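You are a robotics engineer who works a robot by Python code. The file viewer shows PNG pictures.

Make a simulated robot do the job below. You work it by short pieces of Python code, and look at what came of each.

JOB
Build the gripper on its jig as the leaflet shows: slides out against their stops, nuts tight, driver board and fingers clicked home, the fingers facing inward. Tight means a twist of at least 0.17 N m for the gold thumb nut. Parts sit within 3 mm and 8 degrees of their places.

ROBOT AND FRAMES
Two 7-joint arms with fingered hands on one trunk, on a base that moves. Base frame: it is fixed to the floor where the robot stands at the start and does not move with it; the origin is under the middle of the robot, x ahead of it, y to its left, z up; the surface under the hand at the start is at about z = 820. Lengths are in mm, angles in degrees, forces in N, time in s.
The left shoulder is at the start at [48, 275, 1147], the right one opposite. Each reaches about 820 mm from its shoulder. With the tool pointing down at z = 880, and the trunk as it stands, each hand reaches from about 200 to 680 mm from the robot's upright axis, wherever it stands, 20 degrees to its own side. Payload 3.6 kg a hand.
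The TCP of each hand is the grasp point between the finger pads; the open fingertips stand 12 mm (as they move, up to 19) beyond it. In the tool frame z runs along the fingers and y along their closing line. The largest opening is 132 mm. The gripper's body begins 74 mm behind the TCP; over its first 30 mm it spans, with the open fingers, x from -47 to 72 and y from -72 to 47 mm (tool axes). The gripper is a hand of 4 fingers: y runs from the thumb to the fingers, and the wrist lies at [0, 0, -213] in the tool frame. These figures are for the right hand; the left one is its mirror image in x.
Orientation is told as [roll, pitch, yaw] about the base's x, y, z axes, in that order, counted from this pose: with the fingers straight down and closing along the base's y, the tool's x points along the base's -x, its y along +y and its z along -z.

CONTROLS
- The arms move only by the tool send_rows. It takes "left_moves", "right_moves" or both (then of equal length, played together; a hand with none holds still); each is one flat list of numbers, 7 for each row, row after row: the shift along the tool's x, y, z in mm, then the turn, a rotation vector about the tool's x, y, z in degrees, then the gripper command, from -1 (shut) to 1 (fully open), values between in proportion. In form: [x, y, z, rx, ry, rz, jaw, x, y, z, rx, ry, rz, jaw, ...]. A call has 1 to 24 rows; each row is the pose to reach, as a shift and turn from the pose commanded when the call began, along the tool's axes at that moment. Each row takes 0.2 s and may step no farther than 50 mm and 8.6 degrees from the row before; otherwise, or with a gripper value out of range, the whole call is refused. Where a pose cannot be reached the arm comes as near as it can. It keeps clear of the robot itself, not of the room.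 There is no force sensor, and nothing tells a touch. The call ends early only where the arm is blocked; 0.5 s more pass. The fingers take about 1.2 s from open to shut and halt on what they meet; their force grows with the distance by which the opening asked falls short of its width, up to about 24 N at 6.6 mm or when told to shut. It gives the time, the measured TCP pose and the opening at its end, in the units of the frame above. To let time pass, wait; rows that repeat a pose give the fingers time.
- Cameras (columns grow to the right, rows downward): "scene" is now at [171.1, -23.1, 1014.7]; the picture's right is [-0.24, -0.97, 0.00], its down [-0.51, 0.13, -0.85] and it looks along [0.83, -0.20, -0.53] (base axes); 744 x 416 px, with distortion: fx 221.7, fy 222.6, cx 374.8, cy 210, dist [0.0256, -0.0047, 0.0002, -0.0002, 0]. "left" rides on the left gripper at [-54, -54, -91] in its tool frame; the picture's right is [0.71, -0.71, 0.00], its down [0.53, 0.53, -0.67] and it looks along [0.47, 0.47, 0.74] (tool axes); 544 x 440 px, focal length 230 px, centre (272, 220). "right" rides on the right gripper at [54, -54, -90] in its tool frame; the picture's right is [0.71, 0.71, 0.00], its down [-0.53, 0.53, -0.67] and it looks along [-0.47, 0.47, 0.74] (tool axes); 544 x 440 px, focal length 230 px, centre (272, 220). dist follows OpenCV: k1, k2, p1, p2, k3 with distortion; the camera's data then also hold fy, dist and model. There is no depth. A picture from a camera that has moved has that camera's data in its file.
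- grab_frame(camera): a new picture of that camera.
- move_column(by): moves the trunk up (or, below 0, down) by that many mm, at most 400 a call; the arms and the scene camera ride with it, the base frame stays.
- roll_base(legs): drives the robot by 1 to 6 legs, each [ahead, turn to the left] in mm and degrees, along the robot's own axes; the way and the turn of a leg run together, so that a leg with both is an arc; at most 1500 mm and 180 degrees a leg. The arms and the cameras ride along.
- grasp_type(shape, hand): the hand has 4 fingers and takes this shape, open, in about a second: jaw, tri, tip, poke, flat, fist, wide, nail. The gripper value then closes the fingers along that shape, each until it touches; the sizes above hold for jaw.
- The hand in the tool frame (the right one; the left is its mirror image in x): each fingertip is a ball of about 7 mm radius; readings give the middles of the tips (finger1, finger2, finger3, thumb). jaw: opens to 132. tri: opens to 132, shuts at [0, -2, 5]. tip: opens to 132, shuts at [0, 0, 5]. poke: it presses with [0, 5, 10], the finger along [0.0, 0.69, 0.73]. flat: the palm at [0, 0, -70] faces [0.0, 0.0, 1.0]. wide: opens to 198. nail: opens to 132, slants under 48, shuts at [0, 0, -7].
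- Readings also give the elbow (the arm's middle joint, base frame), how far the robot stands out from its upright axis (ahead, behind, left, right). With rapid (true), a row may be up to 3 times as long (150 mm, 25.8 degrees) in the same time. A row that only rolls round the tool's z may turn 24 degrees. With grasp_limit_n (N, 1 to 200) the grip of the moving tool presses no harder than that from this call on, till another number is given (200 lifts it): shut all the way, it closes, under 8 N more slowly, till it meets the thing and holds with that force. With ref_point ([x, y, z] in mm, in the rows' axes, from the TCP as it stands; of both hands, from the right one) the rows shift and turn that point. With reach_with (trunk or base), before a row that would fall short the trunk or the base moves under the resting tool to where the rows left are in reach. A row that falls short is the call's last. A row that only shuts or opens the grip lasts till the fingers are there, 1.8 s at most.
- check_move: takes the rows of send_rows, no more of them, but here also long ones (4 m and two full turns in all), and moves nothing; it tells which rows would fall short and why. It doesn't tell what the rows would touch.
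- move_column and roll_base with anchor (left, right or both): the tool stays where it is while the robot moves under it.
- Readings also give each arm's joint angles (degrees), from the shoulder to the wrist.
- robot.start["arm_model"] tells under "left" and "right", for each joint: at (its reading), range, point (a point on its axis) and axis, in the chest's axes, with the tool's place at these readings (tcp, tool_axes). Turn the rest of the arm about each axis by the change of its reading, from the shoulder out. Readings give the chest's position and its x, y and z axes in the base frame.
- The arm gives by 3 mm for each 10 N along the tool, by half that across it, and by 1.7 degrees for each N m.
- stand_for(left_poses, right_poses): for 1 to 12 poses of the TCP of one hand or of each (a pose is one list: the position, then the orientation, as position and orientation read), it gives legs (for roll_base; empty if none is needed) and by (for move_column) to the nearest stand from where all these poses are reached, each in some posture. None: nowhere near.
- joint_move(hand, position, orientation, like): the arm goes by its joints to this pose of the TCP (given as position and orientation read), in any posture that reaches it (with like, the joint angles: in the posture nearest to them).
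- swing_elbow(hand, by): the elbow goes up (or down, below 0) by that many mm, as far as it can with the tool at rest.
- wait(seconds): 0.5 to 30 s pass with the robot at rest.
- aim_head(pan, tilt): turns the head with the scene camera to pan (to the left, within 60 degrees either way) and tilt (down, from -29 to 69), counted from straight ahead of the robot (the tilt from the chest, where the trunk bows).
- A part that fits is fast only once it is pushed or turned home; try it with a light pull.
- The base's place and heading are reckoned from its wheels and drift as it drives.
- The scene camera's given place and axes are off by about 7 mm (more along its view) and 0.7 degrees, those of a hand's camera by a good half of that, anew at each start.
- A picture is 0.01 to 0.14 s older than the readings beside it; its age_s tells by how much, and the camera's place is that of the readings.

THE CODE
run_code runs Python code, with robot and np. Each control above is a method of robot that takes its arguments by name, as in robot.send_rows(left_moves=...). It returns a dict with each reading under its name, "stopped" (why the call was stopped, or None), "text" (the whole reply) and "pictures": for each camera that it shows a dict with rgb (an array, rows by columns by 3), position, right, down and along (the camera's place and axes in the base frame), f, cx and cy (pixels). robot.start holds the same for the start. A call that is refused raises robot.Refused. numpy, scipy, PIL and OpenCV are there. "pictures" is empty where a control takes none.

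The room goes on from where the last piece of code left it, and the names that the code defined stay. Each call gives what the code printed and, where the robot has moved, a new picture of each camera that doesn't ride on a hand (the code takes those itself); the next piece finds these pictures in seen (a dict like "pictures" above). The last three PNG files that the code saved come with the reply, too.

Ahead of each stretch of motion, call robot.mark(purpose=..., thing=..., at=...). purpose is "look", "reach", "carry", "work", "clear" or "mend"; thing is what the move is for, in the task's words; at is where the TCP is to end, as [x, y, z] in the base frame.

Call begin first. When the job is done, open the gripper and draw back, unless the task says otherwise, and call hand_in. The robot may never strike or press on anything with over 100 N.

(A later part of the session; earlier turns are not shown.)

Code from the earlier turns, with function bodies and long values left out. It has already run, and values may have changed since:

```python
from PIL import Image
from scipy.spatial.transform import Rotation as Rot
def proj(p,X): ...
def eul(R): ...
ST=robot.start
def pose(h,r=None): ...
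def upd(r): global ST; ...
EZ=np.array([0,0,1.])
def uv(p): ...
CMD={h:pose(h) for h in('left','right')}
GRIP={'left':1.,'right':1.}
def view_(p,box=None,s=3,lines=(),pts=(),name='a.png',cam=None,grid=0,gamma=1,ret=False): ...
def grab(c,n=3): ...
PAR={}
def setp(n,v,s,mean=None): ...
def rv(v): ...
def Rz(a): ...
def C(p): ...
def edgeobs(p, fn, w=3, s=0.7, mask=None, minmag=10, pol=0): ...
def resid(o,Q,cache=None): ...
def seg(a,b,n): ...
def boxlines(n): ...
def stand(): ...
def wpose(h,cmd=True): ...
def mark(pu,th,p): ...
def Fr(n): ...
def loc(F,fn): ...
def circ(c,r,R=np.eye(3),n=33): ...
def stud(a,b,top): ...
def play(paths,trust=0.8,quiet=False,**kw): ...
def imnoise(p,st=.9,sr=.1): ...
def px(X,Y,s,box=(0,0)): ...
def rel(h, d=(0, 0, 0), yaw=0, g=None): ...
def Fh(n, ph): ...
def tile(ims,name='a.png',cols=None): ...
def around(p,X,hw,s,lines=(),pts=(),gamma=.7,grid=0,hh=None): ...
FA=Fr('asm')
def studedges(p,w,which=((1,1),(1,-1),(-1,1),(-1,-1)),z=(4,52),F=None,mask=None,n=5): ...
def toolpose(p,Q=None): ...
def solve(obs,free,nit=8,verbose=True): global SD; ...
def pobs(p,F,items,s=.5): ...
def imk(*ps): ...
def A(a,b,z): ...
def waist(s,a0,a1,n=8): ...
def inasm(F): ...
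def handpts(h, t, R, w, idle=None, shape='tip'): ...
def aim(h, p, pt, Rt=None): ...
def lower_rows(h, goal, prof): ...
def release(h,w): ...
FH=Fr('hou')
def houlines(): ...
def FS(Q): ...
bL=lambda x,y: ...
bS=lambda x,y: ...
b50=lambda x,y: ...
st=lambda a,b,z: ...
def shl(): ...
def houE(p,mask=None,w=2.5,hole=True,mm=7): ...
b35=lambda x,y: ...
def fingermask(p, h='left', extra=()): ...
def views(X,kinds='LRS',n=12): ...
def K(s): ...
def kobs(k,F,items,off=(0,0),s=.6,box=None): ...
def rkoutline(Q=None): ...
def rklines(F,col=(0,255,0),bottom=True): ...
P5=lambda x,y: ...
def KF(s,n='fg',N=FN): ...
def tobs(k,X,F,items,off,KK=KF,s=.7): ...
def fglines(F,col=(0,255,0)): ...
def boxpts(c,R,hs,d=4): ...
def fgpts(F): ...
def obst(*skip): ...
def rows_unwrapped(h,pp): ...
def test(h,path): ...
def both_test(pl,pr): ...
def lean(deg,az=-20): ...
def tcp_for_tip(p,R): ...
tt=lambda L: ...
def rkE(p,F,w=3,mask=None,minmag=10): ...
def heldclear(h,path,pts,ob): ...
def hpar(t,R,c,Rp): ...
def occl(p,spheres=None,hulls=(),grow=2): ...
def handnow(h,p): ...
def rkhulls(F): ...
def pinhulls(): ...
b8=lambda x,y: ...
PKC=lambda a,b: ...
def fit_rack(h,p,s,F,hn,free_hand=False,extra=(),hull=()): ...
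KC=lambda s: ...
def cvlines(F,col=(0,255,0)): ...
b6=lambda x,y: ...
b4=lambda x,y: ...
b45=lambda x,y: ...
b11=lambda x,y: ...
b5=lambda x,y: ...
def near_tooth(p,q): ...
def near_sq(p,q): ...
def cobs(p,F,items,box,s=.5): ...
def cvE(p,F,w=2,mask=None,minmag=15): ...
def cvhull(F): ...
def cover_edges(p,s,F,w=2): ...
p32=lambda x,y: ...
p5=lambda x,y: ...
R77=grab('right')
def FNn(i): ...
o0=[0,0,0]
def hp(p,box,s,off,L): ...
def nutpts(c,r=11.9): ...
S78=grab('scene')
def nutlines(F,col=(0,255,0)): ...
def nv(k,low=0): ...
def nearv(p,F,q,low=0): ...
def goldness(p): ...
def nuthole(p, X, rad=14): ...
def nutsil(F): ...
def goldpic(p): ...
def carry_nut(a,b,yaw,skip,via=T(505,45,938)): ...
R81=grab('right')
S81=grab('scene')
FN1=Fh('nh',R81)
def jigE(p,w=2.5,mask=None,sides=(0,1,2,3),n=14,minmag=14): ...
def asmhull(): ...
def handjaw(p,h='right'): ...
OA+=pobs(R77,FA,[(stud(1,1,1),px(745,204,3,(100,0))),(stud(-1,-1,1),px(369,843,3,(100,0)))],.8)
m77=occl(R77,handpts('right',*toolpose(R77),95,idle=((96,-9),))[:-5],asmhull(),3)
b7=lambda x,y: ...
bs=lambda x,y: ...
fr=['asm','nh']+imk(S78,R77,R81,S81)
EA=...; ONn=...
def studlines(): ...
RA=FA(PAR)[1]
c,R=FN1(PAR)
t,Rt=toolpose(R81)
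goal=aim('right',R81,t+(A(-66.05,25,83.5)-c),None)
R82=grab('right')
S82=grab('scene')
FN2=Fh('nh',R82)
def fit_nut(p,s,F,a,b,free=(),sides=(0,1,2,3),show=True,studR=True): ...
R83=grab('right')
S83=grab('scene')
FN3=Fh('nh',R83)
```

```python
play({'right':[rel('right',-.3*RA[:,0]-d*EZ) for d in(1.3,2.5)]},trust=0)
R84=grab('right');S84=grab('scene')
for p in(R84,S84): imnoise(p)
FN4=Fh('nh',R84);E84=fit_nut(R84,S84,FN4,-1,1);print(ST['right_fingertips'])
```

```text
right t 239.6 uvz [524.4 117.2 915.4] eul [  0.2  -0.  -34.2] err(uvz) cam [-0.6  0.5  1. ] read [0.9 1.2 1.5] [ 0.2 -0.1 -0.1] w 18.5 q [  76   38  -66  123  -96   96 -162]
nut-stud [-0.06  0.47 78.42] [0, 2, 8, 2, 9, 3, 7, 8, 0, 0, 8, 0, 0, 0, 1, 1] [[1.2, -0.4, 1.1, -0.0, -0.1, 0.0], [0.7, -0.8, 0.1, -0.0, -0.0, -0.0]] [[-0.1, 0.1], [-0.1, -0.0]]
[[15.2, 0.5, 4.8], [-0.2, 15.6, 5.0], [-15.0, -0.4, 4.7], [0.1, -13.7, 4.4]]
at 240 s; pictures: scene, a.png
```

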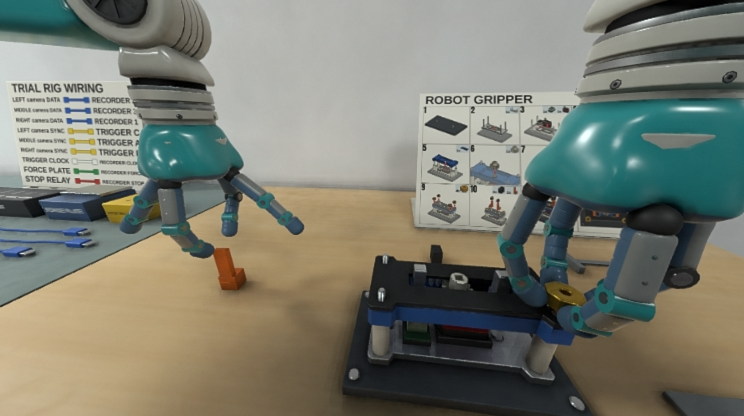

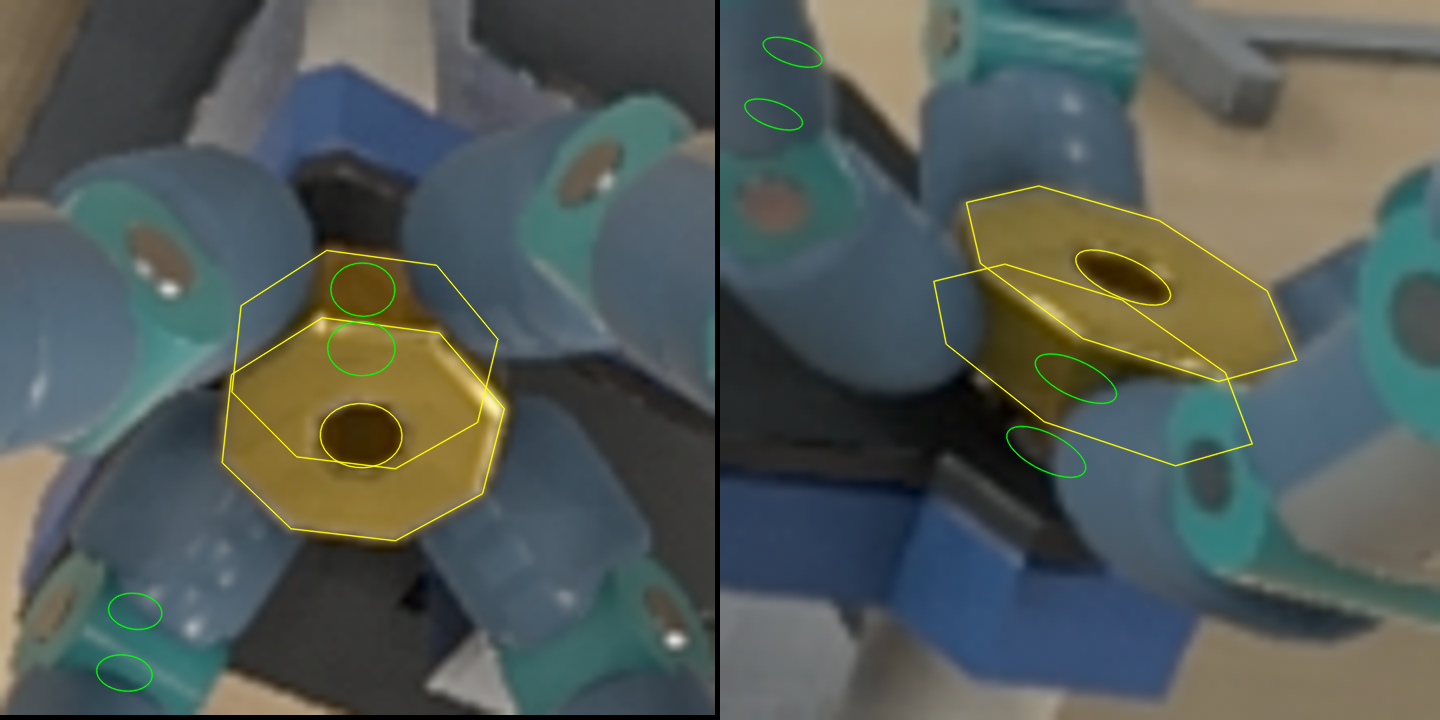

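```python
def roll(h,deg,dz=0,g=None,step=24,pre=None,**kw):
    # turn about the tool's z (clockwise from above for deg>0), feeding dz along it
    g=GRIP[h] if g is None else g;n=int(np.ceil(abs(deg)/step+.4));w=np.ones(n);w[0]=.6 if n>2 else 1;f=np.cumsum(w)/w.sum()
    rows=[[0,0,dz*x,0,0,deg*x,g] for x in f]
    r=upd(robot.send_rows(**{h+'_moves':[float(x) for q in rows for x in q]},**({'rapid':True} if dz else {}),**kw))
    p,R=CMD[h];CMD[h]=(p+R[:,2]*dz,R@rv([0,0,deg]));GRIP[h]=g
    if r.get('stopped') or 'short' in r['text'] or 'blocked' in r['text']:
        print([l for l in r['text'].split('\n') if 'short' in l or 'block' in l or 'stop' in l]);CMD[h]=pose(h)
    pm,Rm=pose(h);print('t',ST['t'],'err',uv(pm-CMD[h][0]).round(1),Rot.from_matrix(Rm@CMD[h][1].T).as_rotvec(degrees=True).round(2),'w',ST[h+'_grip_width'],'q7',ST[h+'_joint angles'][6],'tips',ST[h+'_fingertips'])
    return r
mark('work','gold thumb nut',A(-66.05,25,75))
play({'right':[rel('right',(0,0,-1.2))]},trust=0)
roll('right',315)
R85=grab('right');S85=grab('scene')
for p in(R85,S85): imnoise(p)
FN5=Fh('nh',R85);E85=fit_nut(R85,S85,FN5,-1,1)
view_(S85,(330,200,640,416),4,name='b.png',gamma=.7)
```

```text
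right t 240.0 uvz [524.4 117.2 915.2] eul [  0.3  -0.1 -34.1] err(uvz) cam [-0.5  0.4  2. ] read [0.9 1.2 2.5] [ 0.2 -0.1 -0.1] w 18.4 q [  76   38  -66  123  -96   96 -162]
t 243.3 err [0.4 0.4 0.4] [ 0.11 -0.04 -0.31] w 18.8 q7 153.2 tips [[15.4, -0.7, 3.8], [-0.2, 15.6, 5.0], [-15.0, -0.4, 4.7], [0.1, -13.7, 4.4]]
nut-stud [ 0.57  0.87 77.38] [2, 0, 3, 5, 12, 3, 8, 8, 0, 0, 4, 4, 0, 0, 1, 1] [[0.8, -0.9, 1.5, -0.1, -0.1, 0.1], [0.6, -0.6, -0.2, -0.0, -0.0, -0.0]] [[-0.6, -1.7], [-0.0, 0.1]]
at 243 s; pictures: scene, a.png, b.png
```

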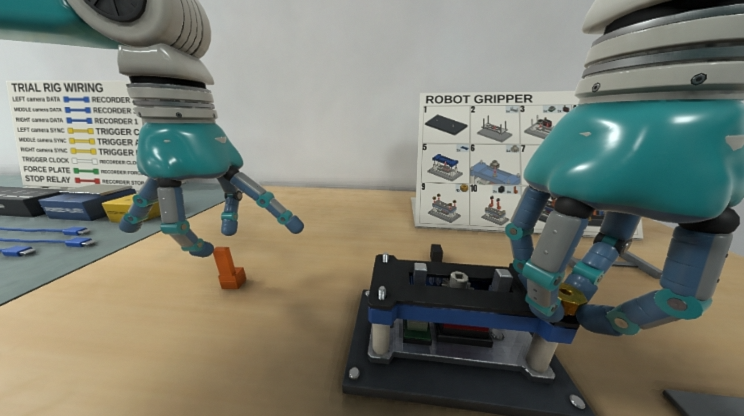

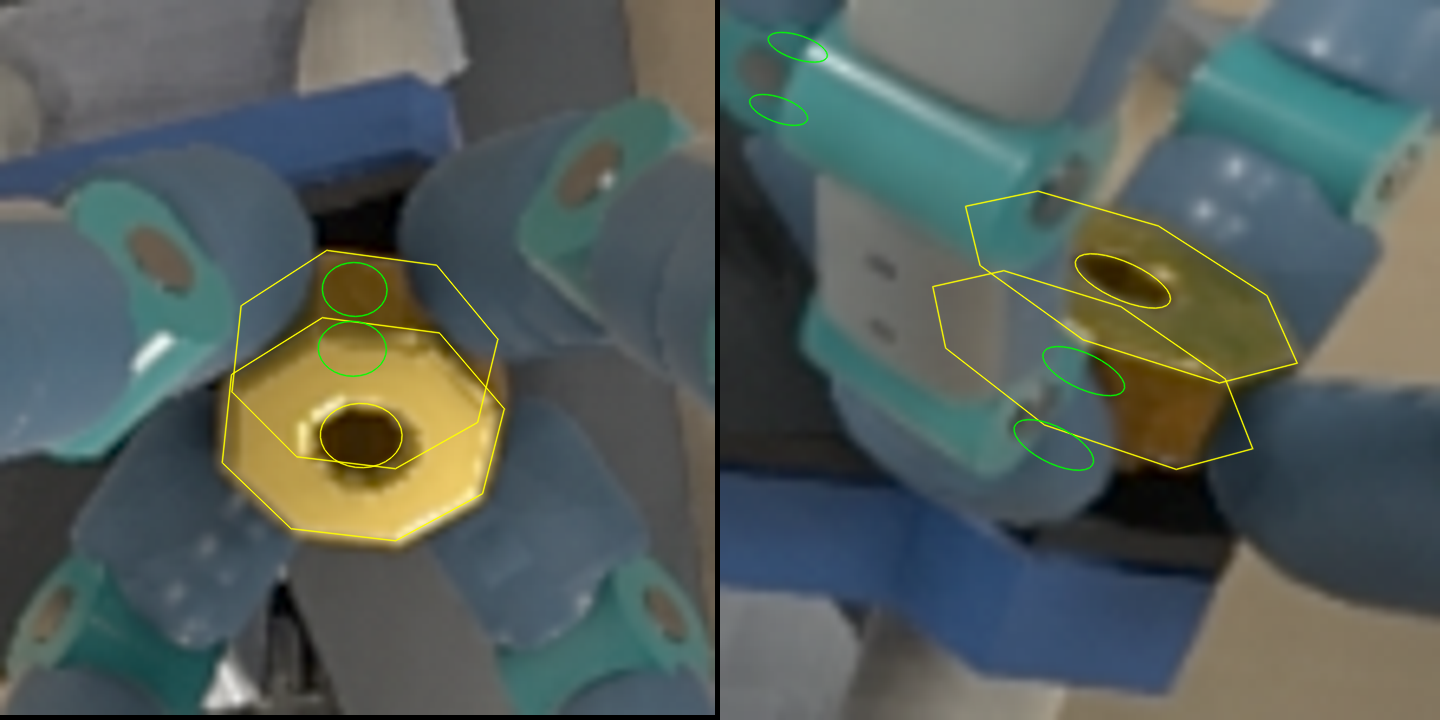

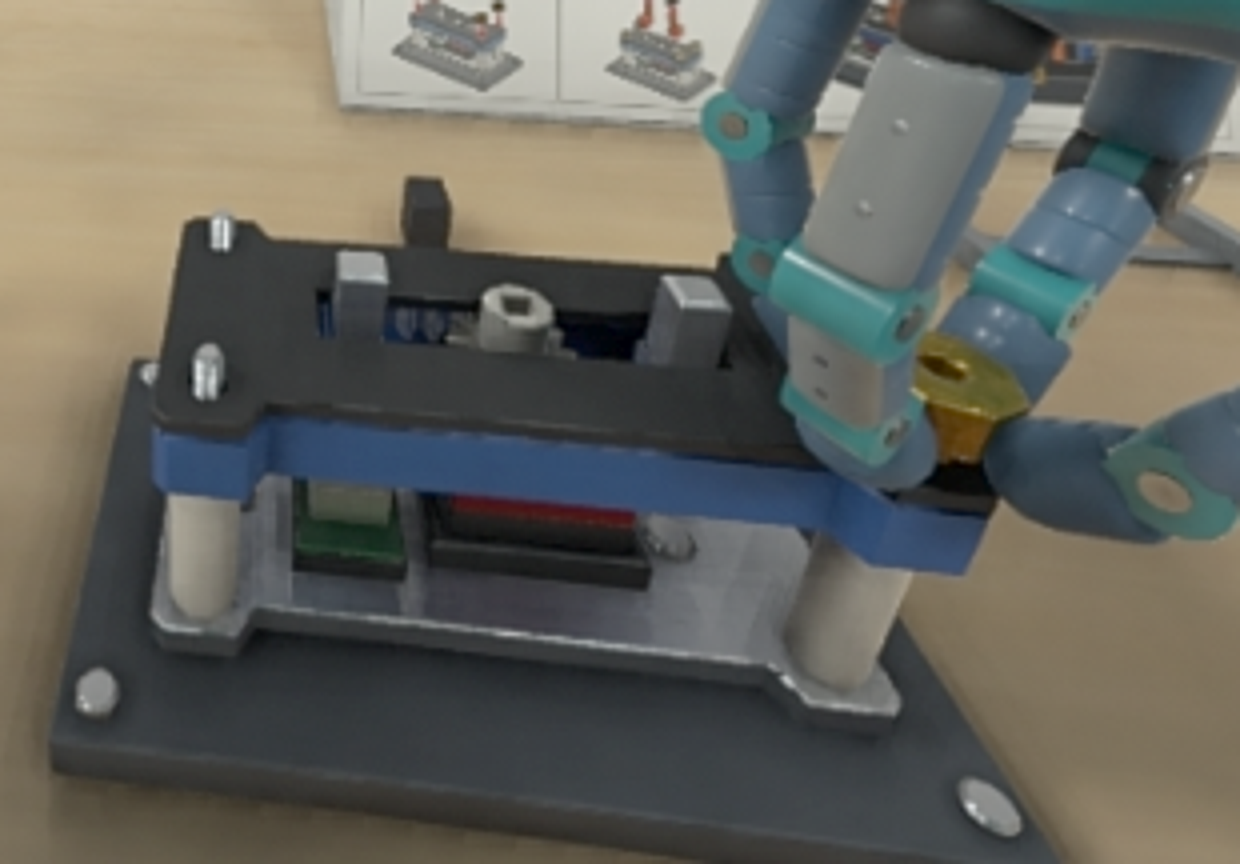

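```python
def nut_on_axis(s,a,b,zg):
    q,n=nuthole(s,A(66.05*a,25*b,zg),9);c=C(s);zs=np.arange(65,90,.05);P_=proj(c,np.array([A(66.05*a,25*b,z) for z in zs]));d=np.linalg.norm(P_-q,axis=1);i=d.argmin();return round(zs[i],2),round(d[i],2),q.round(2),n
for s,z in((S82,83),(S83,79.7),(S84,78.4),(S85,77)): print(nut_on_axis(s,-1,1,z))
tile([view_(s,(535,275,600,345),9,gamma=.6,ret=True,grid=10) for s in(S83,S84,S85)],'a.png')
```

```text
(np.float64(82.75), np.float64(1.35), array([565.88, 286.54]), np.int64(41))
(np.float64(79.4), np.float64(0.44), array([564.6 , 290.45]), np.int64(42))
(np.float64(78.2), np.float64(0.79), array([564.91, 292.18]), np.int64(45))
(np.float64(76.85), np.float64(0.26), array([564.82, 291.44]), np.int64(39))
at 243 s; pictures: a.png
```

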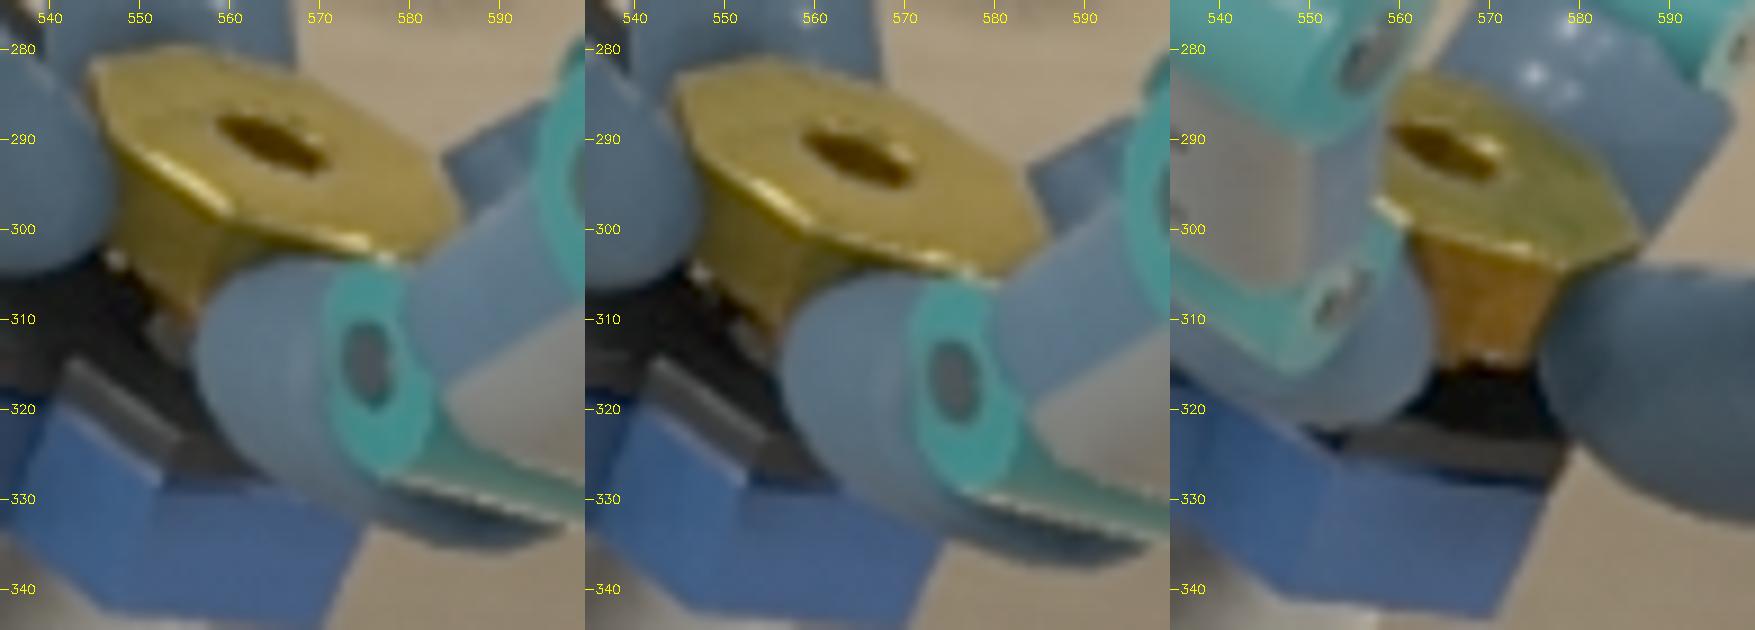

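```python
def wind_back(h,deg,shift=(0,0,0),lift=7,step=24):
    # open hand rolls back counter-clockwise, rising over the nut and coming down again at the shifted place
    p0,R0_=CMD[h];n=int(np.ceil(deg/step+.4));w=np.ones(n);w[0]=.6;f=np.cumsum(w)/w.sum();sh=stand()[0].T@np.array(shift,float);rows=[]
    for i,x in enumerate(f):
        up=lift*min(1,(i+1)/1.5,(n-1-i)/2);d=sh*min(1,(i+1)/3)+up*EZ;rows.append(list(R0_.T@d)+[0,0,-deg*x,GRIP[h]])
    r=upd(robot.send_rows(**{h+'_moves':[float(x) for q in rows for x in q]},rapid=True));CMD[h]=(p0+sh,R0_@rv([0,0,-deg]))
    if r.get('stopped') or 'short' in r['text'] or 'blocked' in r['text']: print(r['text'][:400]);CMD[h]=pose(h);raise RuntimeError
    pm,Rm=pose(h);print('back t',ST['t'],'err',uv(pm-CMD[h][0]).round(1),Rot.from_matrix(Rm@CMD[h][1].T).as_rotvec(degrees=True).round(2),'q7',ST[h+'_joint angles'][6])
def tipcentre(h='right'): ft=np.array(ST[h+'_fingertips']);return np.array([(ft[0,0]+ft[2,0])/2,(ft[1,1]+ft[3,1])/2,0])
def nut_in_tool(p,guess=(0,0,0,90)):
    # nut pose in the tool frame from the hand picture alone; height from its prior
    setp('nt',list(guess)+[0,0],[1.5,1.5,.7,25,.01,.01]);F=Fh('nt',p);q,n=nuthole(p,F(PAR)[0]);O=pobs(p,F,[(o0,q)],.4);solve(O,['nt'],verbose=False);best=None
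    for y in np.arange(0,45,5.):
        PAR['nt'][3]=guess[3]-22.5+y;e=edgeobs(goldpic(p),nutsil(F),2,minmag=15);r=np.abs(resid(e,PAR));sc=np.minimum(r,1.5).sum()+1.5*(24-len(r))
        if best is None or sc<best[0]: best=(sc,PAR['nt'][3])
    PAR['nt'][3]=best[1]
    for it in range(2): e=edgeobs(goldpic(p),nutsil(F),2,minmag=15);solve(O+[e],['nt'],verbose=False)
    return PAR['nt'][:4].round(2)
print(nut_in_tool(R84),nut_in_tool(R85))
release('right',29)
wind_back('right',306,shift=(0,0,.5))
R86=grab('right');imnoise(R86);print(nut_in_tool(R86),ST['right_fingertips'])
view_(R86,(218,145,326,253),7,gamma=.8,cam=C(R86),lines=nutlines(Fh('nt',R86)),name='a.png')
```

```text
[-0.34  0.61 -0.81 90.47] [-1.    1.73 -1.41 78.56]
opened to 28.5 t 244.4
back t 247.6 err [ 1.8 -0.1  1.1] [ 0.13  0.04 -0.01] q7 -152.5
[ -0.23   1.51  -1.28 103.29] [[21.1, -0.9, 5.2], [-0.4, 20.4, 5.5], [-20.8, -0.6, 4.4], [-0.3, -20.9, 5.0]]
at 248 s; pictures: scene, a.png
```

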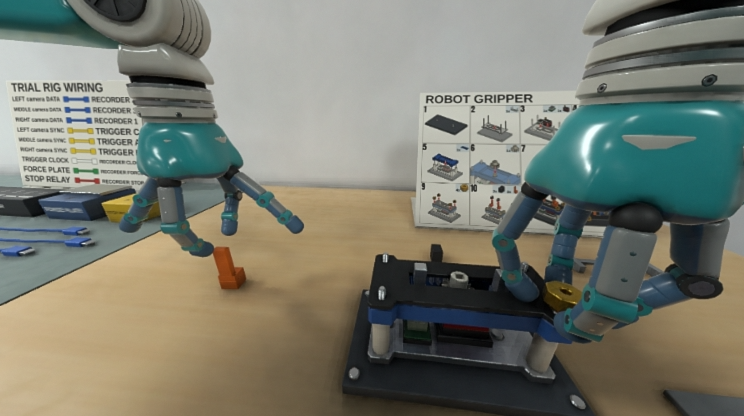

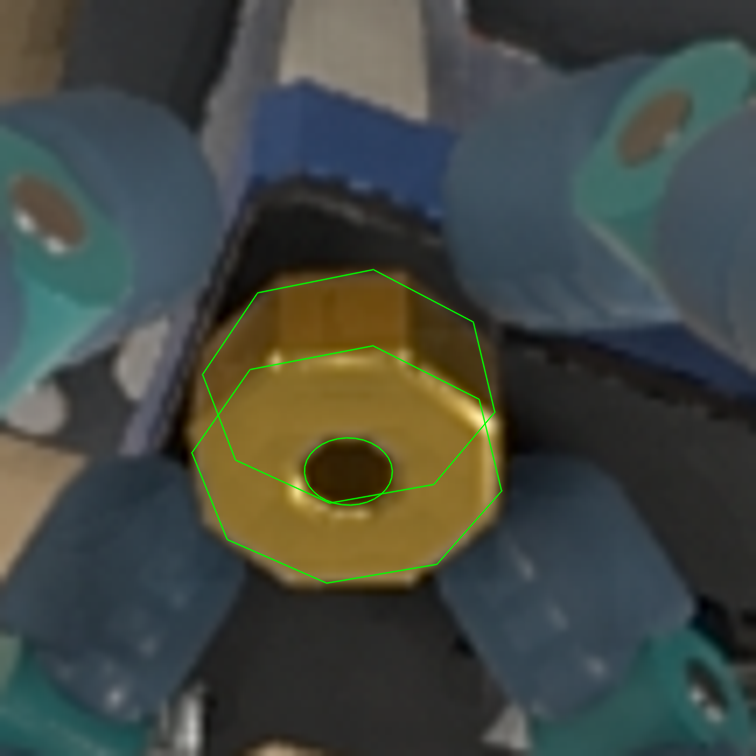

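```python
t,R=toolpose(R86);d=R@np.array([-.1,.9,0])
p_,R_,g_=rel('right',d)
play({'right':[(p_,R_,g_),(p_,R_,-1)]},trust=0,grasp_limit_n=12);print(ST['right_fingertips'],tipcentre())
roll('right',315,dz=1.8)
R87=grab('right');S87=grab('scene')
for p in(R87,S87): imnoise(p)
def fit_scene(s,h='right'):
    t,R=wpose(h,False);ft=np.array(ST[h+'_fingertips']);HS=handpts(h,t,R,max(ft[1,1]-ft[3,1]-13,1),shape='jaw');mS=occl(s,HS,asmhull(),2);mh=occl(s,HS,[A(66.05*a,25*b,0)+np.array([[x,y,z] for x in(-12,12) for y in(-12,12) for z in(60,80)]) for a,b in NUTS_ON],1)
    for w in(3,2): solve(jigE(s,w,mS,(1,2))+studedges(s,2,z=(59,63.5),n=4,mask=mh)+[edgeobs(s,waist(1,-45,45,10),2,minmag=12,mask=occl(s,HS,(),2))],imk(s),verbose=False)
NUTS_ON=[(-1,1)]
fit_scene(S87);print(nut_on_axis(S87,-1,1,75.5))
tile([view_(R87,(218,145,326,253),6,gamma=.8,ret=True),view_(S87,(535,275,600,345),9,gamma=.6,ret=True,grid=10)],'a.png')
```

```text
right t 248.9 uvz [525.  118.8 914.3] eul [  0.    0.1 -43.3] err(uvz) cam [-0.4  1.2  0.6] read [ 1.8 -0.4  0.9] [ 0.1  0.1 -0.2] w 17.5 q [  81   40  -71  123  -94   90 -152]
[[16.3, 0.3, 4.7], [-0.1, 16.5, 5.0], [-14.6, -0.2, 3.6], [0.9, -13.8, 4.9]] [0.85 1.35 0.  ]
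t 252.2 err [ 0.4 -0.5 -0.7] [ 0.09  0.04 -0.01] w 17.7 q7 161.6 tips [[15.4, 0.0, 5.5], [-0.1, 16.5, 5.0], [-14.6, -0.2, 3.6], [0.9, -13.8, 4.9]]
(np.float64(77.65), np.float64(1.28), array([565.67, 290.44]), np.int64(39))
at 252 s; pictures: scene, a.png
```

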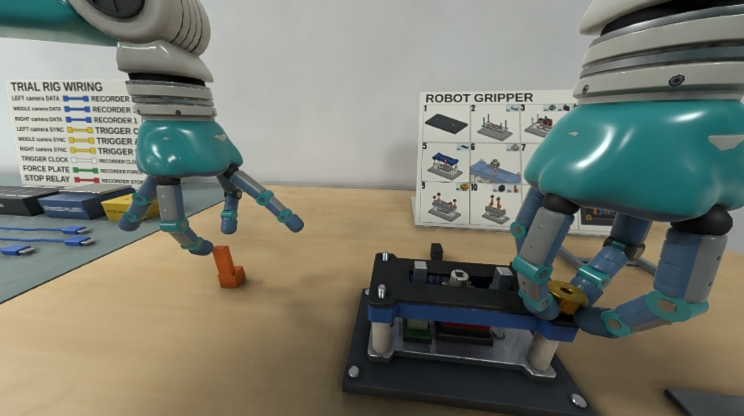

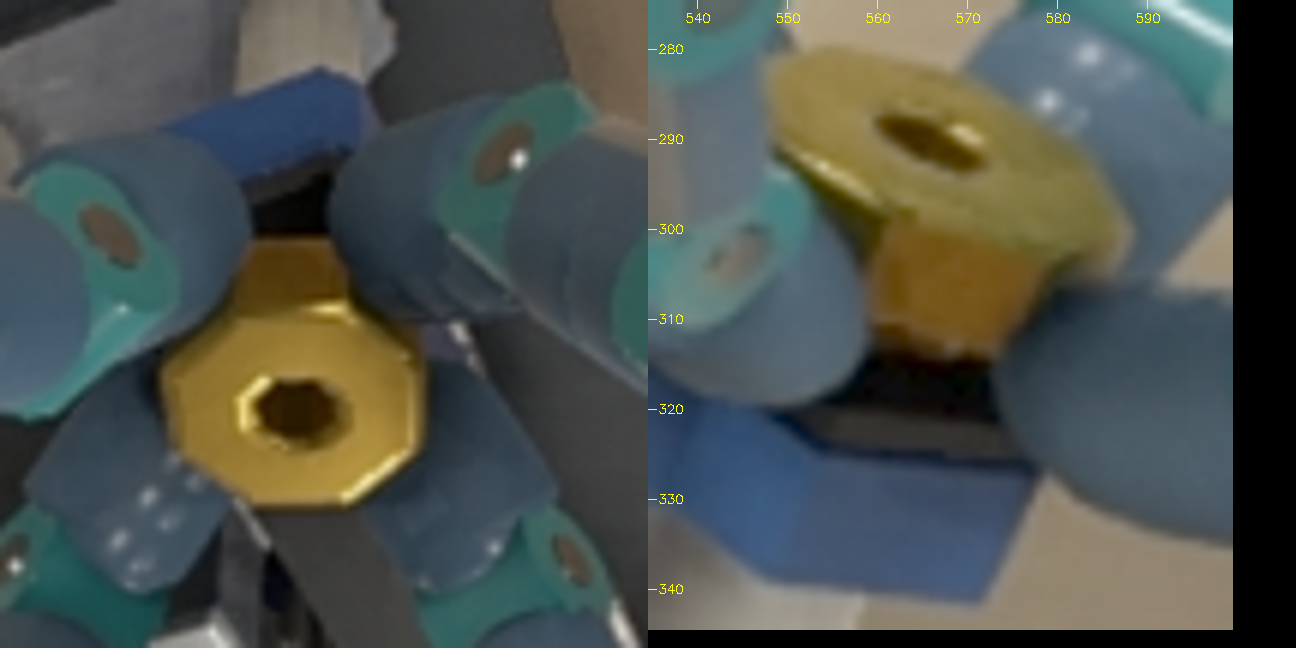

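```python
ims=[]
for s in(S84,S85,S87):
    c=proj(C(s),A(0,0,30))[0];print(s['position'],PAR[imk(s)[0]].round(2))
    ims.append(view_(s,(340,245,610,416),4.4,gamma=.6,ret=True,cam=C(s),lines=[loc(FA,[[-53,27.56,0],[53,27.56,0]])(PAR),loc(FH,[[-53,27.8,0],[53,27.8,0]])(PAR),loc(FH,[[-57,34.5,-15.5],[-74,34.5,-15.5]])(PAR)]+boxlines('jig')))
tile(ims[1:],'a.png',1);Image.fromarray(ims[0]).save('b.png')
```

```text
[ 441.6   90.9 1041. ] [ 0.72 -0.78  0.06 -0.04 -0.01 -0.  ]
[ 441.7   90.9 1039.5] [ 0.63 -0.58 -0.2  -0.02 -0.03 -0.02]
[ 441.8   90.9 1037.6] [ 0.31 -0.82  1.2  -0.07 -0.03 -0.01]
at 252 s; pictures: a.png, b.png
```

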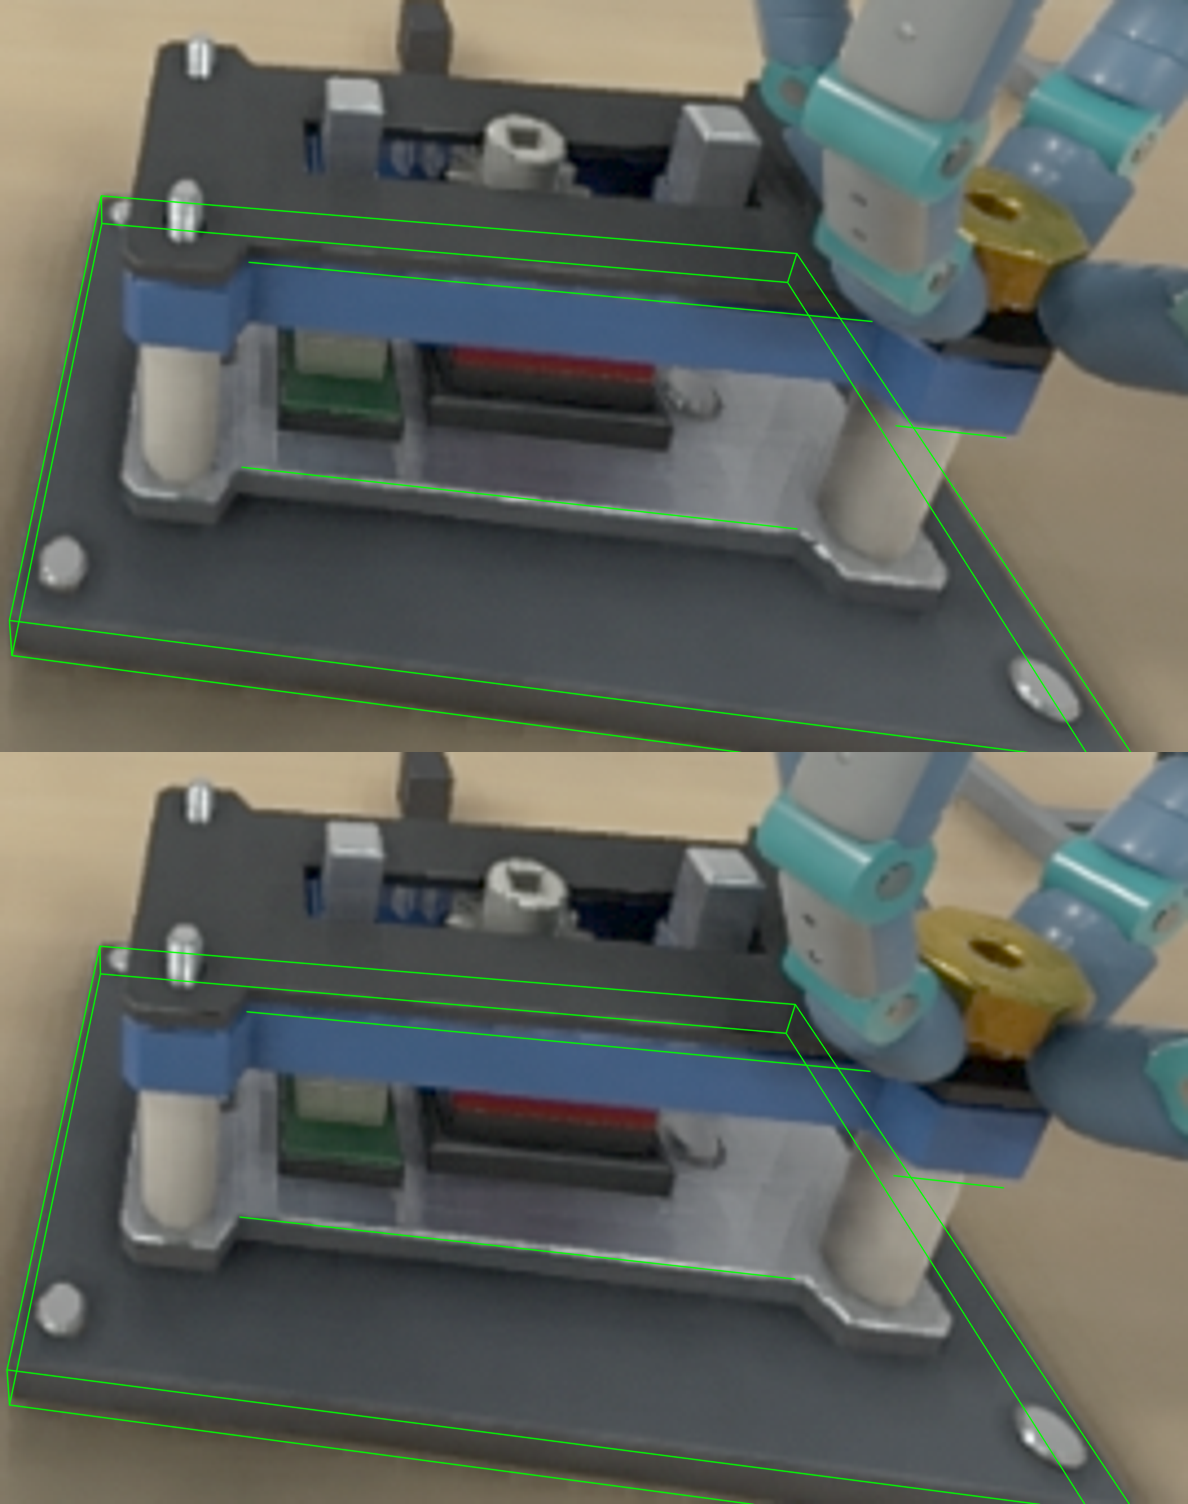

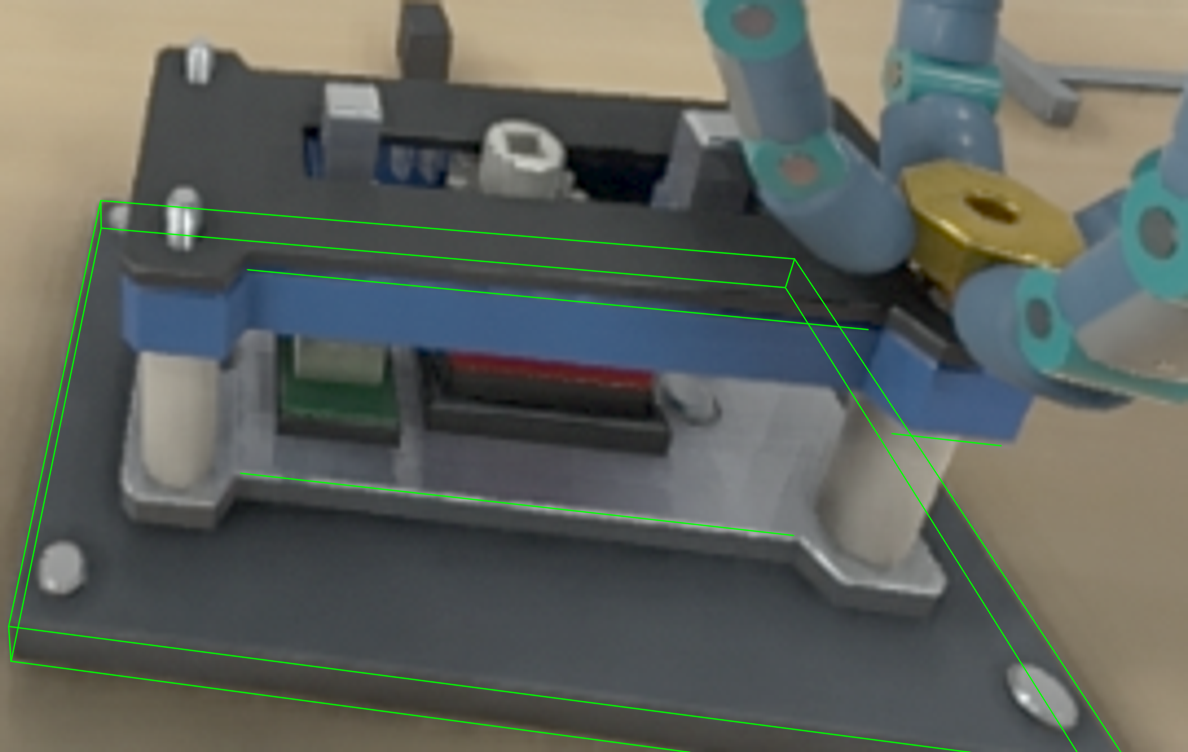

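```python
release('right',29)
R88=grab('right');S88=grab('scene')
for p in(R88,S88): imnoise(p)
fit_scene(S88);print(nut_on_axis(S88,-1,1,76),S88['position'],uv(wpose('right',False)[0]),uv(wpose('right')[0]))
setp('nz',np.r_[A(-66.05,25,76),0],[.5,.5,3,30]);FZ=Fr('nz');PAR['nz'][3]=eul(wpose('right')[1])[2]
tile([view_(R88,(200,125,346,253),6,gamma=.7,ret=True),view_(S88,(525,270,605,350),10,gamma=.5,ret=True,grid=10)],'a.png')
tile([view_(R88,(200,125,346,253),6,gamma=.7,ret=True,cam=C(R88),lines=nutlines(FZ)+studlines()),view_(S88,(525,270,605,350),10,gamma=.5,ret=True,grid=10,cam=C(S88),lines=nutlines(FZ)+studlines())],'b.png')
```

```text
opened to 27.7 t 253.5
(np.float64(77.4), np.float64(1.11), array([565.67, 290.52]), np.int64(42)) [ 441.8   90.8 1037.5] [525.63 117.02 910.7 ] [525.43 117.55 911.91]
at 254 s; pictures: scene, a.png, b.png
```

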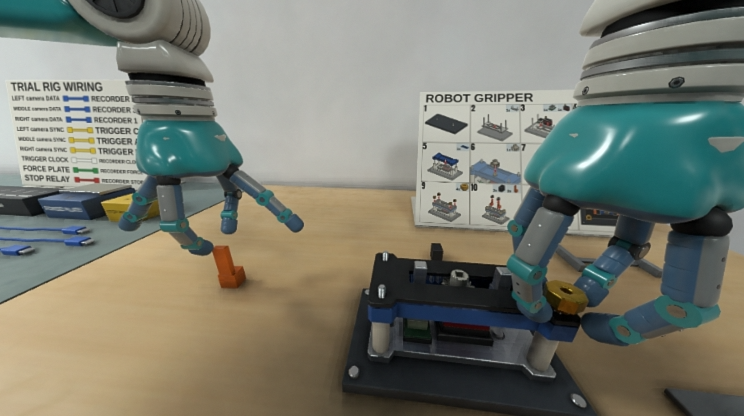

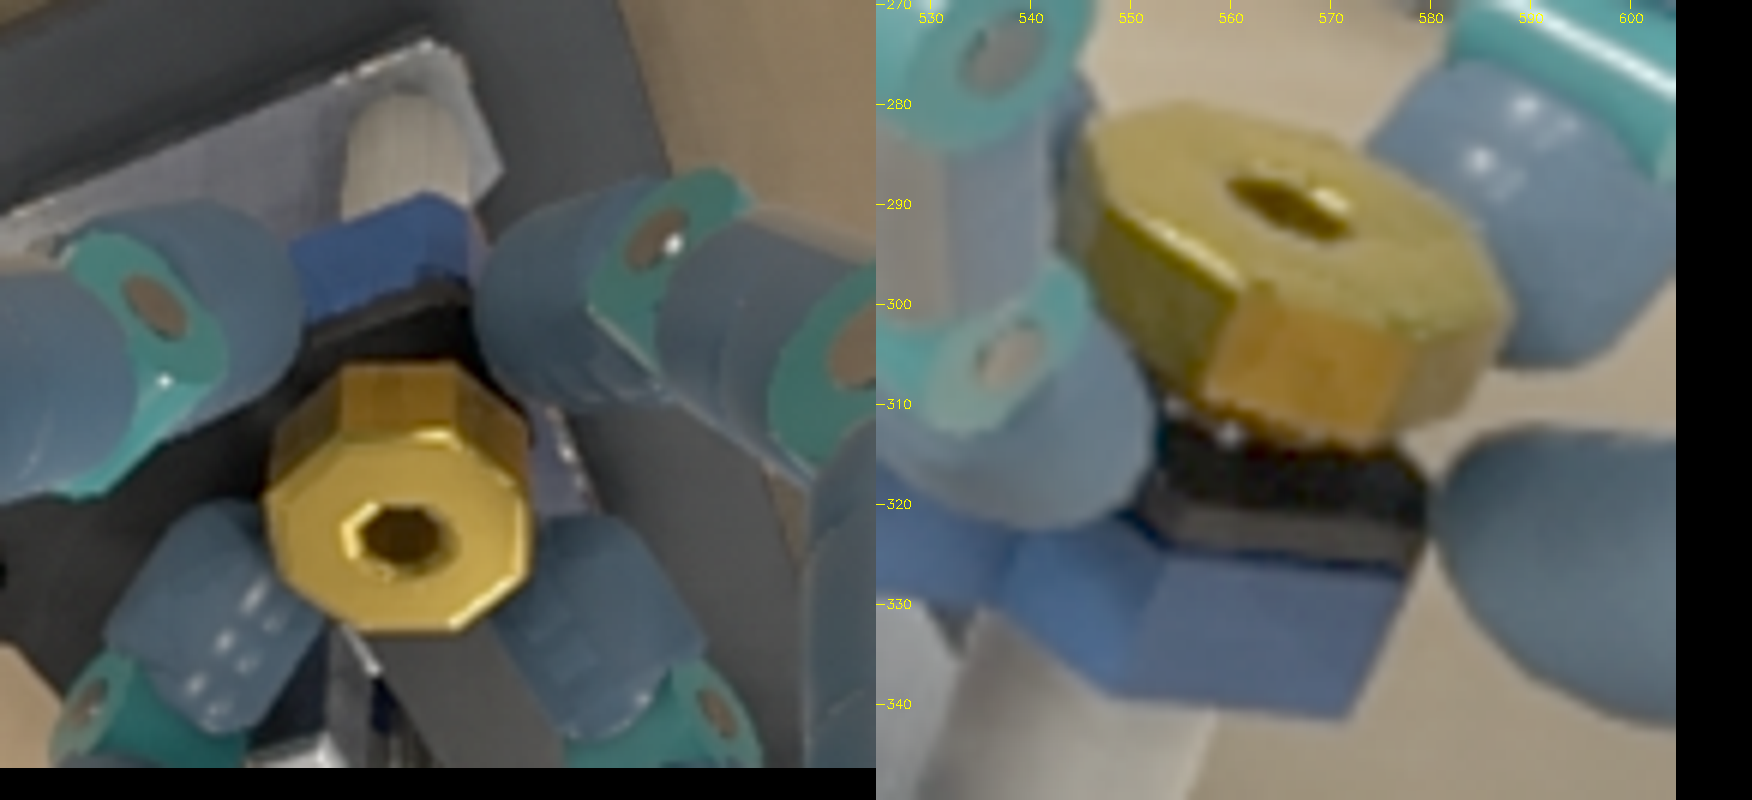

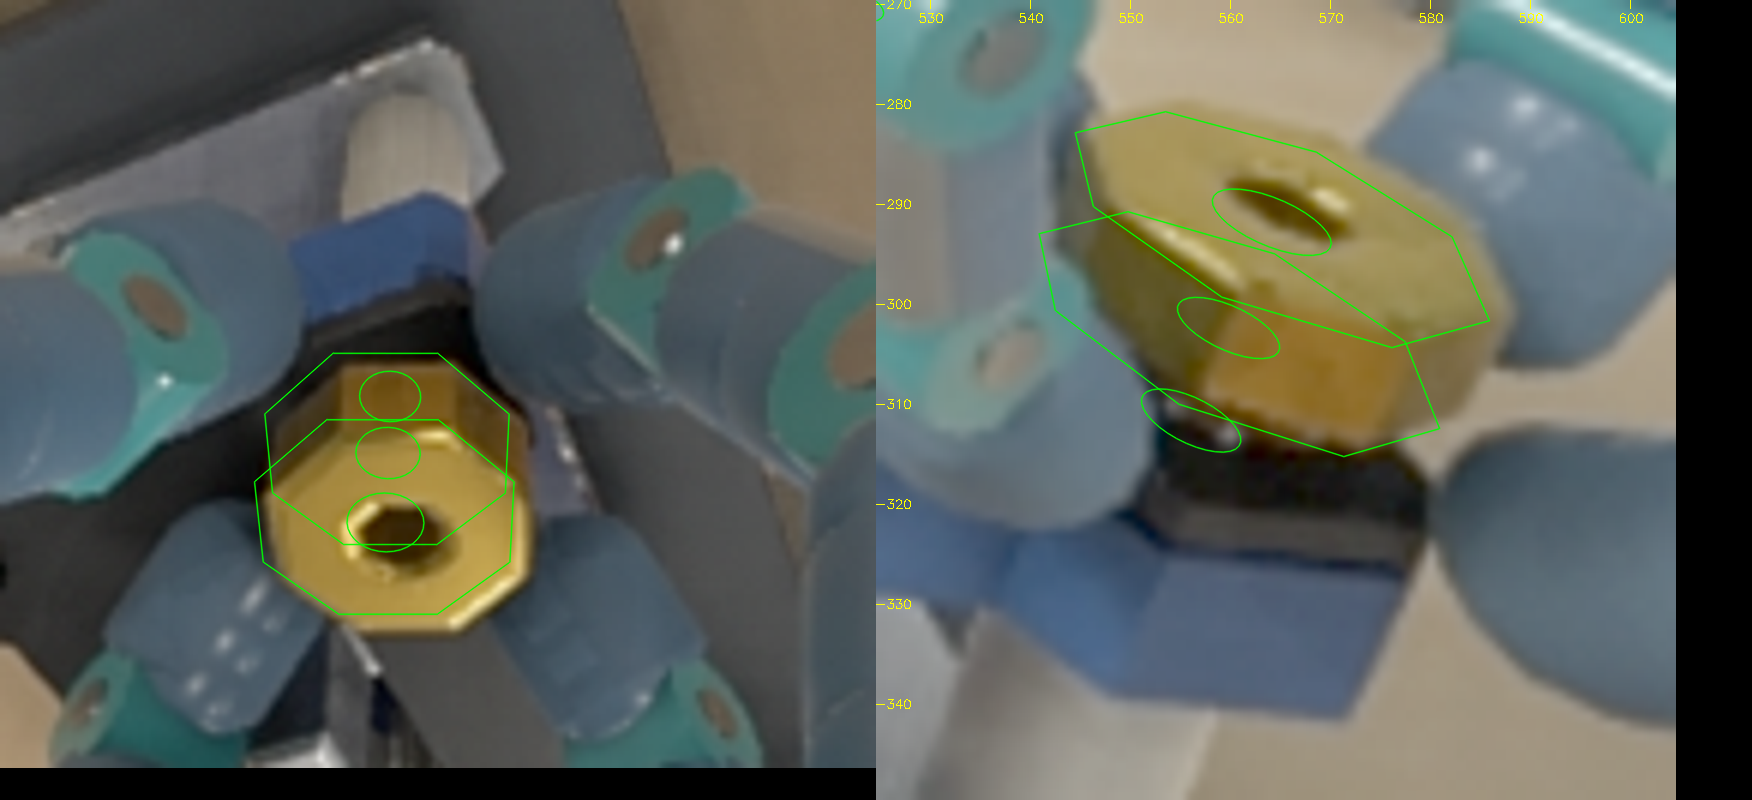

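```python
def screwobs(p,mask):
    out=[]
    for n in('sFL','sFR','sBL','sBR'):
        X=PAR['p_'+n];c=C(p)
        if (X-c['position'])@c['along']<30: continue
        q=proj(c,X)[0];H_,W_=p['rgb'].shape[:2]
        if not(10<q[0]<W_-10 and 10<q[1]<H_-10) or mask[int(q[1])-4:int(q[1])+5,int(q[0])-4:int(q[0])+5].any(): continue
        x=p['rgb'].astype(float).mean(2);yy,xx=np.mgrid[:H_,:W_];rr=c['f']*4.5/((X-c['position'])@c['along'])+5;near=np.hypot(xx-q[0],yy-q[1])<rr
        out.append((n,q))
    return out
def tri_nut(p,s,a,b,zg,w=20,verbose=True):
    setp('nz',np.r_[A(66.05*a,25*b,zg),0],[1.5,1.5,4,30]);HS=handpts('right',*toolpose(p),w,shape='jaw')
    for it,ww in enumerate((4,2.5,2)):
        mR=occl(p,HS[:-5],asmhull(),3);mS=occl(s,HS,asmhull(),2)
        E=jigE(p,ww,mR,n=24)+jigE(s,2.5,mS,(1,2,3),n=24)
        for im in(p,s): E+=pobs(im,FZ,[(o0,nuthole(im,FZ(PAR)[0],9 if im is s else 14)[0])],.3)
        solve(E,['nz']+imk(p,s),verbose=False)
    d=inasm(FZ)[0]-[66.05*a,25*b,0];t,R=toolpose(p)
    if verbose: print('nut',d.round(2),'sd',SD['nz'][:3].round(2),'in tool',(R.T@(FZ(PAR)[0]-t)).round(1),[len(e.U) for e in E],[PAR[k][:3].round(1).tolist() for k in imk(p,s)],[np.round(resid(x,PAR),1).tolist() for x in E[-2:]])
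    return d
for p,s,z in((R82,S82,83),(R83,S83,79.7),(R84,S84,78.4),(R85,S85,77),(R87,S87,76),(R88,S88,76)): tri_nut(p,s,-1,1,z,28 if p is R88 else 18)
```

```text
nut [ 0.65  0.45 83.95] sd [0.37 0.3  0.45] in tool [ 0.2  0.2 -1.5] [0, 3, 17, 5, 16, 3, 4, 1, 1] [[-0.1, -0.1, 0.1], [0.5, -0.7, 0.6]] [[-0.0, -0.1], [-0.0, -0.1]]
nut [ 0.26  0.59 80.42] sd [0.37 0.33 0.46] in tool [ 0.3  0.1 -1.7] [0, 3, 16, 3, 17, 4, 4, 1, 1] [[0.9, -1.4, 0.7], [0.3, -0.6, 0.7]] [[-0.0, -0.1], [-0.0, -0.1]]
nut [-0.11  0.86 79.02] sd [0.35 0.31 0.43] in tool [ 0.3  0.2 -1.6] [0, 3, 15, 4, 15, 4, 5, 1, 1] [[1.5, -0.3, 1.1], [0.4, -0.8, 0.5]] [[-0.0, -0.0], [-0.0, -0.0]]
nut [ 0.16  0.61 78.22] sd [0.26 0.3  0.36] in tool [ 0.6  0.3 -3.2] [2, 0, 6, 8, 20, 5, 4, 1, 1] [[1.6, -0.8, 0.1], [0.4, -0.6, 0.7]] [[0.1, -0.1], [-0.1, -0.1]]
nut [ 0.17  0.99 77.28] sd [0.27 0.3  0.35] in tool [ 1.1  0.6 -4.2] [1, 0, 6, 6, 18, 8, 5, 1, 1] [[1.0, -0.1, 0.6], [0.4, -0.8, 0.4]] [[-0.0, -0.0], [-0.0, 0.0]]
nut [-0.    0.79 77.09] sd [0.27 0.28 0.33] in tool [ 0.7  0.8 -4.6] [1, 1, 5, 11, 18, 6, 6, 1, 1] [[0.3, -1.3, -0.5], [0.4, -0.7, 0.5]] [[-0.0, -0.0], [-0.0, -0.0]]
at 254 s; pictures: none, as the robot has not moved
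```

```python
def lag(h='right'): pm,Rm=pose(h);return Rot.from_matrix(Rm@CMD[h][1].T).as_rotvec(degrees=True)[2]
def stroke(a,b,ztop,shift,deg=315,back=315,lim=12,feed=None):
    # from the open hand at the end of a stroke: wind back, regrip, turn. ztop: the nut's top now
    sh=np.array(shift,float);sh[2]=A(0,0,ztop-.3)[2]-wpose('right')[0][2]
    wind_back('right',back,sh)
    play({'right':[rel('right',g=-1)]},trust=0,quiet=True,grasp_limit_n=lim);tc=tipcentre();d=wpose('right')[1]@tc;l0=lag()
    print('  grip',ST['right_grip_width'],tc.round(1))
    roll('right',deg,dz=deg/360 if feed is None else feed)
    p=grab('right');s=grab('scene');imnoise(p);imnoise(s);LAST[:]=[p,s]
    try: z=tri_nut(p,s,a,b,ztop-deg/360,18)[2]
    except Exception as e: print('no fit',e);z=np.nan
    return d,z,lag()-l0
LAST=[None,None];HZ=[]
d=wpose('right')[1]@np.array([.8,1.,0]);zt=77.15
for k in range(3):
    d,z,lg=stroke(-1,1,zt,d*(1 if k==0 else .6));HZ.append((LAST[:],z));print('stroke',k+3,'z',round(z,2),'lag',round(lg,2));zt-=.875
    if lg>.45: break
    if k<2: release('right',29)
p,s=LAST
tile([view_(p,(200,125,346,253),6,gamma=.7,ret=True),view_(s,(525,270,605,350),10,gamma=.5,ret=True,grid=10)],'a.png')
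```

```text
back t 256.7 err [ 1.8  1.  -0. ] [-0.15  0.03  0.19] q7 -152.2
  grip 19.5 [-1.1  0.4  0. ]
t 261.1 err [ 1.5 -0.1 -0.2] [-0.31  0.13 -0.21] w 18.4 q7 162.6 tips [[15.6, -0.1, 5.0], [-0.2, 15.6, 4.1], [-16.0, 0.3, 6.3], [0.1, -14.8, 5.3]]
nut [ 0.63  1.45 76.31] sd [0.26 0.28 0.34] in tool [ 0.2 -0.1 -1.1] [1, 0, 6, 9, 19, 9, 6, 1, 1] [[1.2, 0.5, 0.2], [0.5, -0.8, 0.4]] [[0.0, -0.1], [-0.0, -0.1]]
stroke 3 z 76.31 lag 0.0
opened to 28.7 t 262.4
back t 265.7 err [1.2 0.2 0.6] [ 0.13  0.18 -0.11] q7 -152.2
  grip 19.0 [-0.5 -0.   0. ]
t 270.2 err [1.5 0.8 0.5] [-0.01 -0.06 -0.01] w 18.9 q7 161.8 tips [[14.7, 0.6, 5.0], [0.2, 14.9, 5.3], [-15.6, 0.1, 4.8], [-0.8, -15.0, 4.9]]
nut [ 0.25  0.4  75.27] sd [0.29 0.3  0.39] in tool [ 0.4 -0.5 -1.1] [1, 0, 5, 8, 18, 4, 3, 1, 1] [[1.1, 0.1, 0.6], [0.4, -0.7, 0.5]] [[-0.0, -0.0], [-0.0, -0.0]]
stroke 4 z 75.27 lag 0.1
opened to 28.3 t 271.4
back t 274.6 err [1.4 1.2 0.9] [ 0.27  0.05 -0.11] q7 -152.4
  grip 18.7 [-0.7 -0.3  0. ]
t 279.0 err [0.2 0.6 0.3] [ 0.1  -0.06  0.39] w 18.1 q7 161.8 tips [[12.5, 0.2, 4.1], [0.1, 13.7, 4.3], [-13.9, -0.3, 4.0], [0.5, -12.4, 3.9]]
nut [ 0.78  1.4  74.76] sd [0.26 0.28 0.34] in tool [ 0.9 -0.4 -1.4] [2, 0, 8, 7, 18, 10, 6, 1, 1] [[0.5, 0.1, -0.3], [0.5, -0.7, 0.5]] [[-0.0, -0.0], [-0.0, -0.1]]
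stroke 5 z 74.76 lag 0.7
at 279 s; pictures: scene, a.png
```

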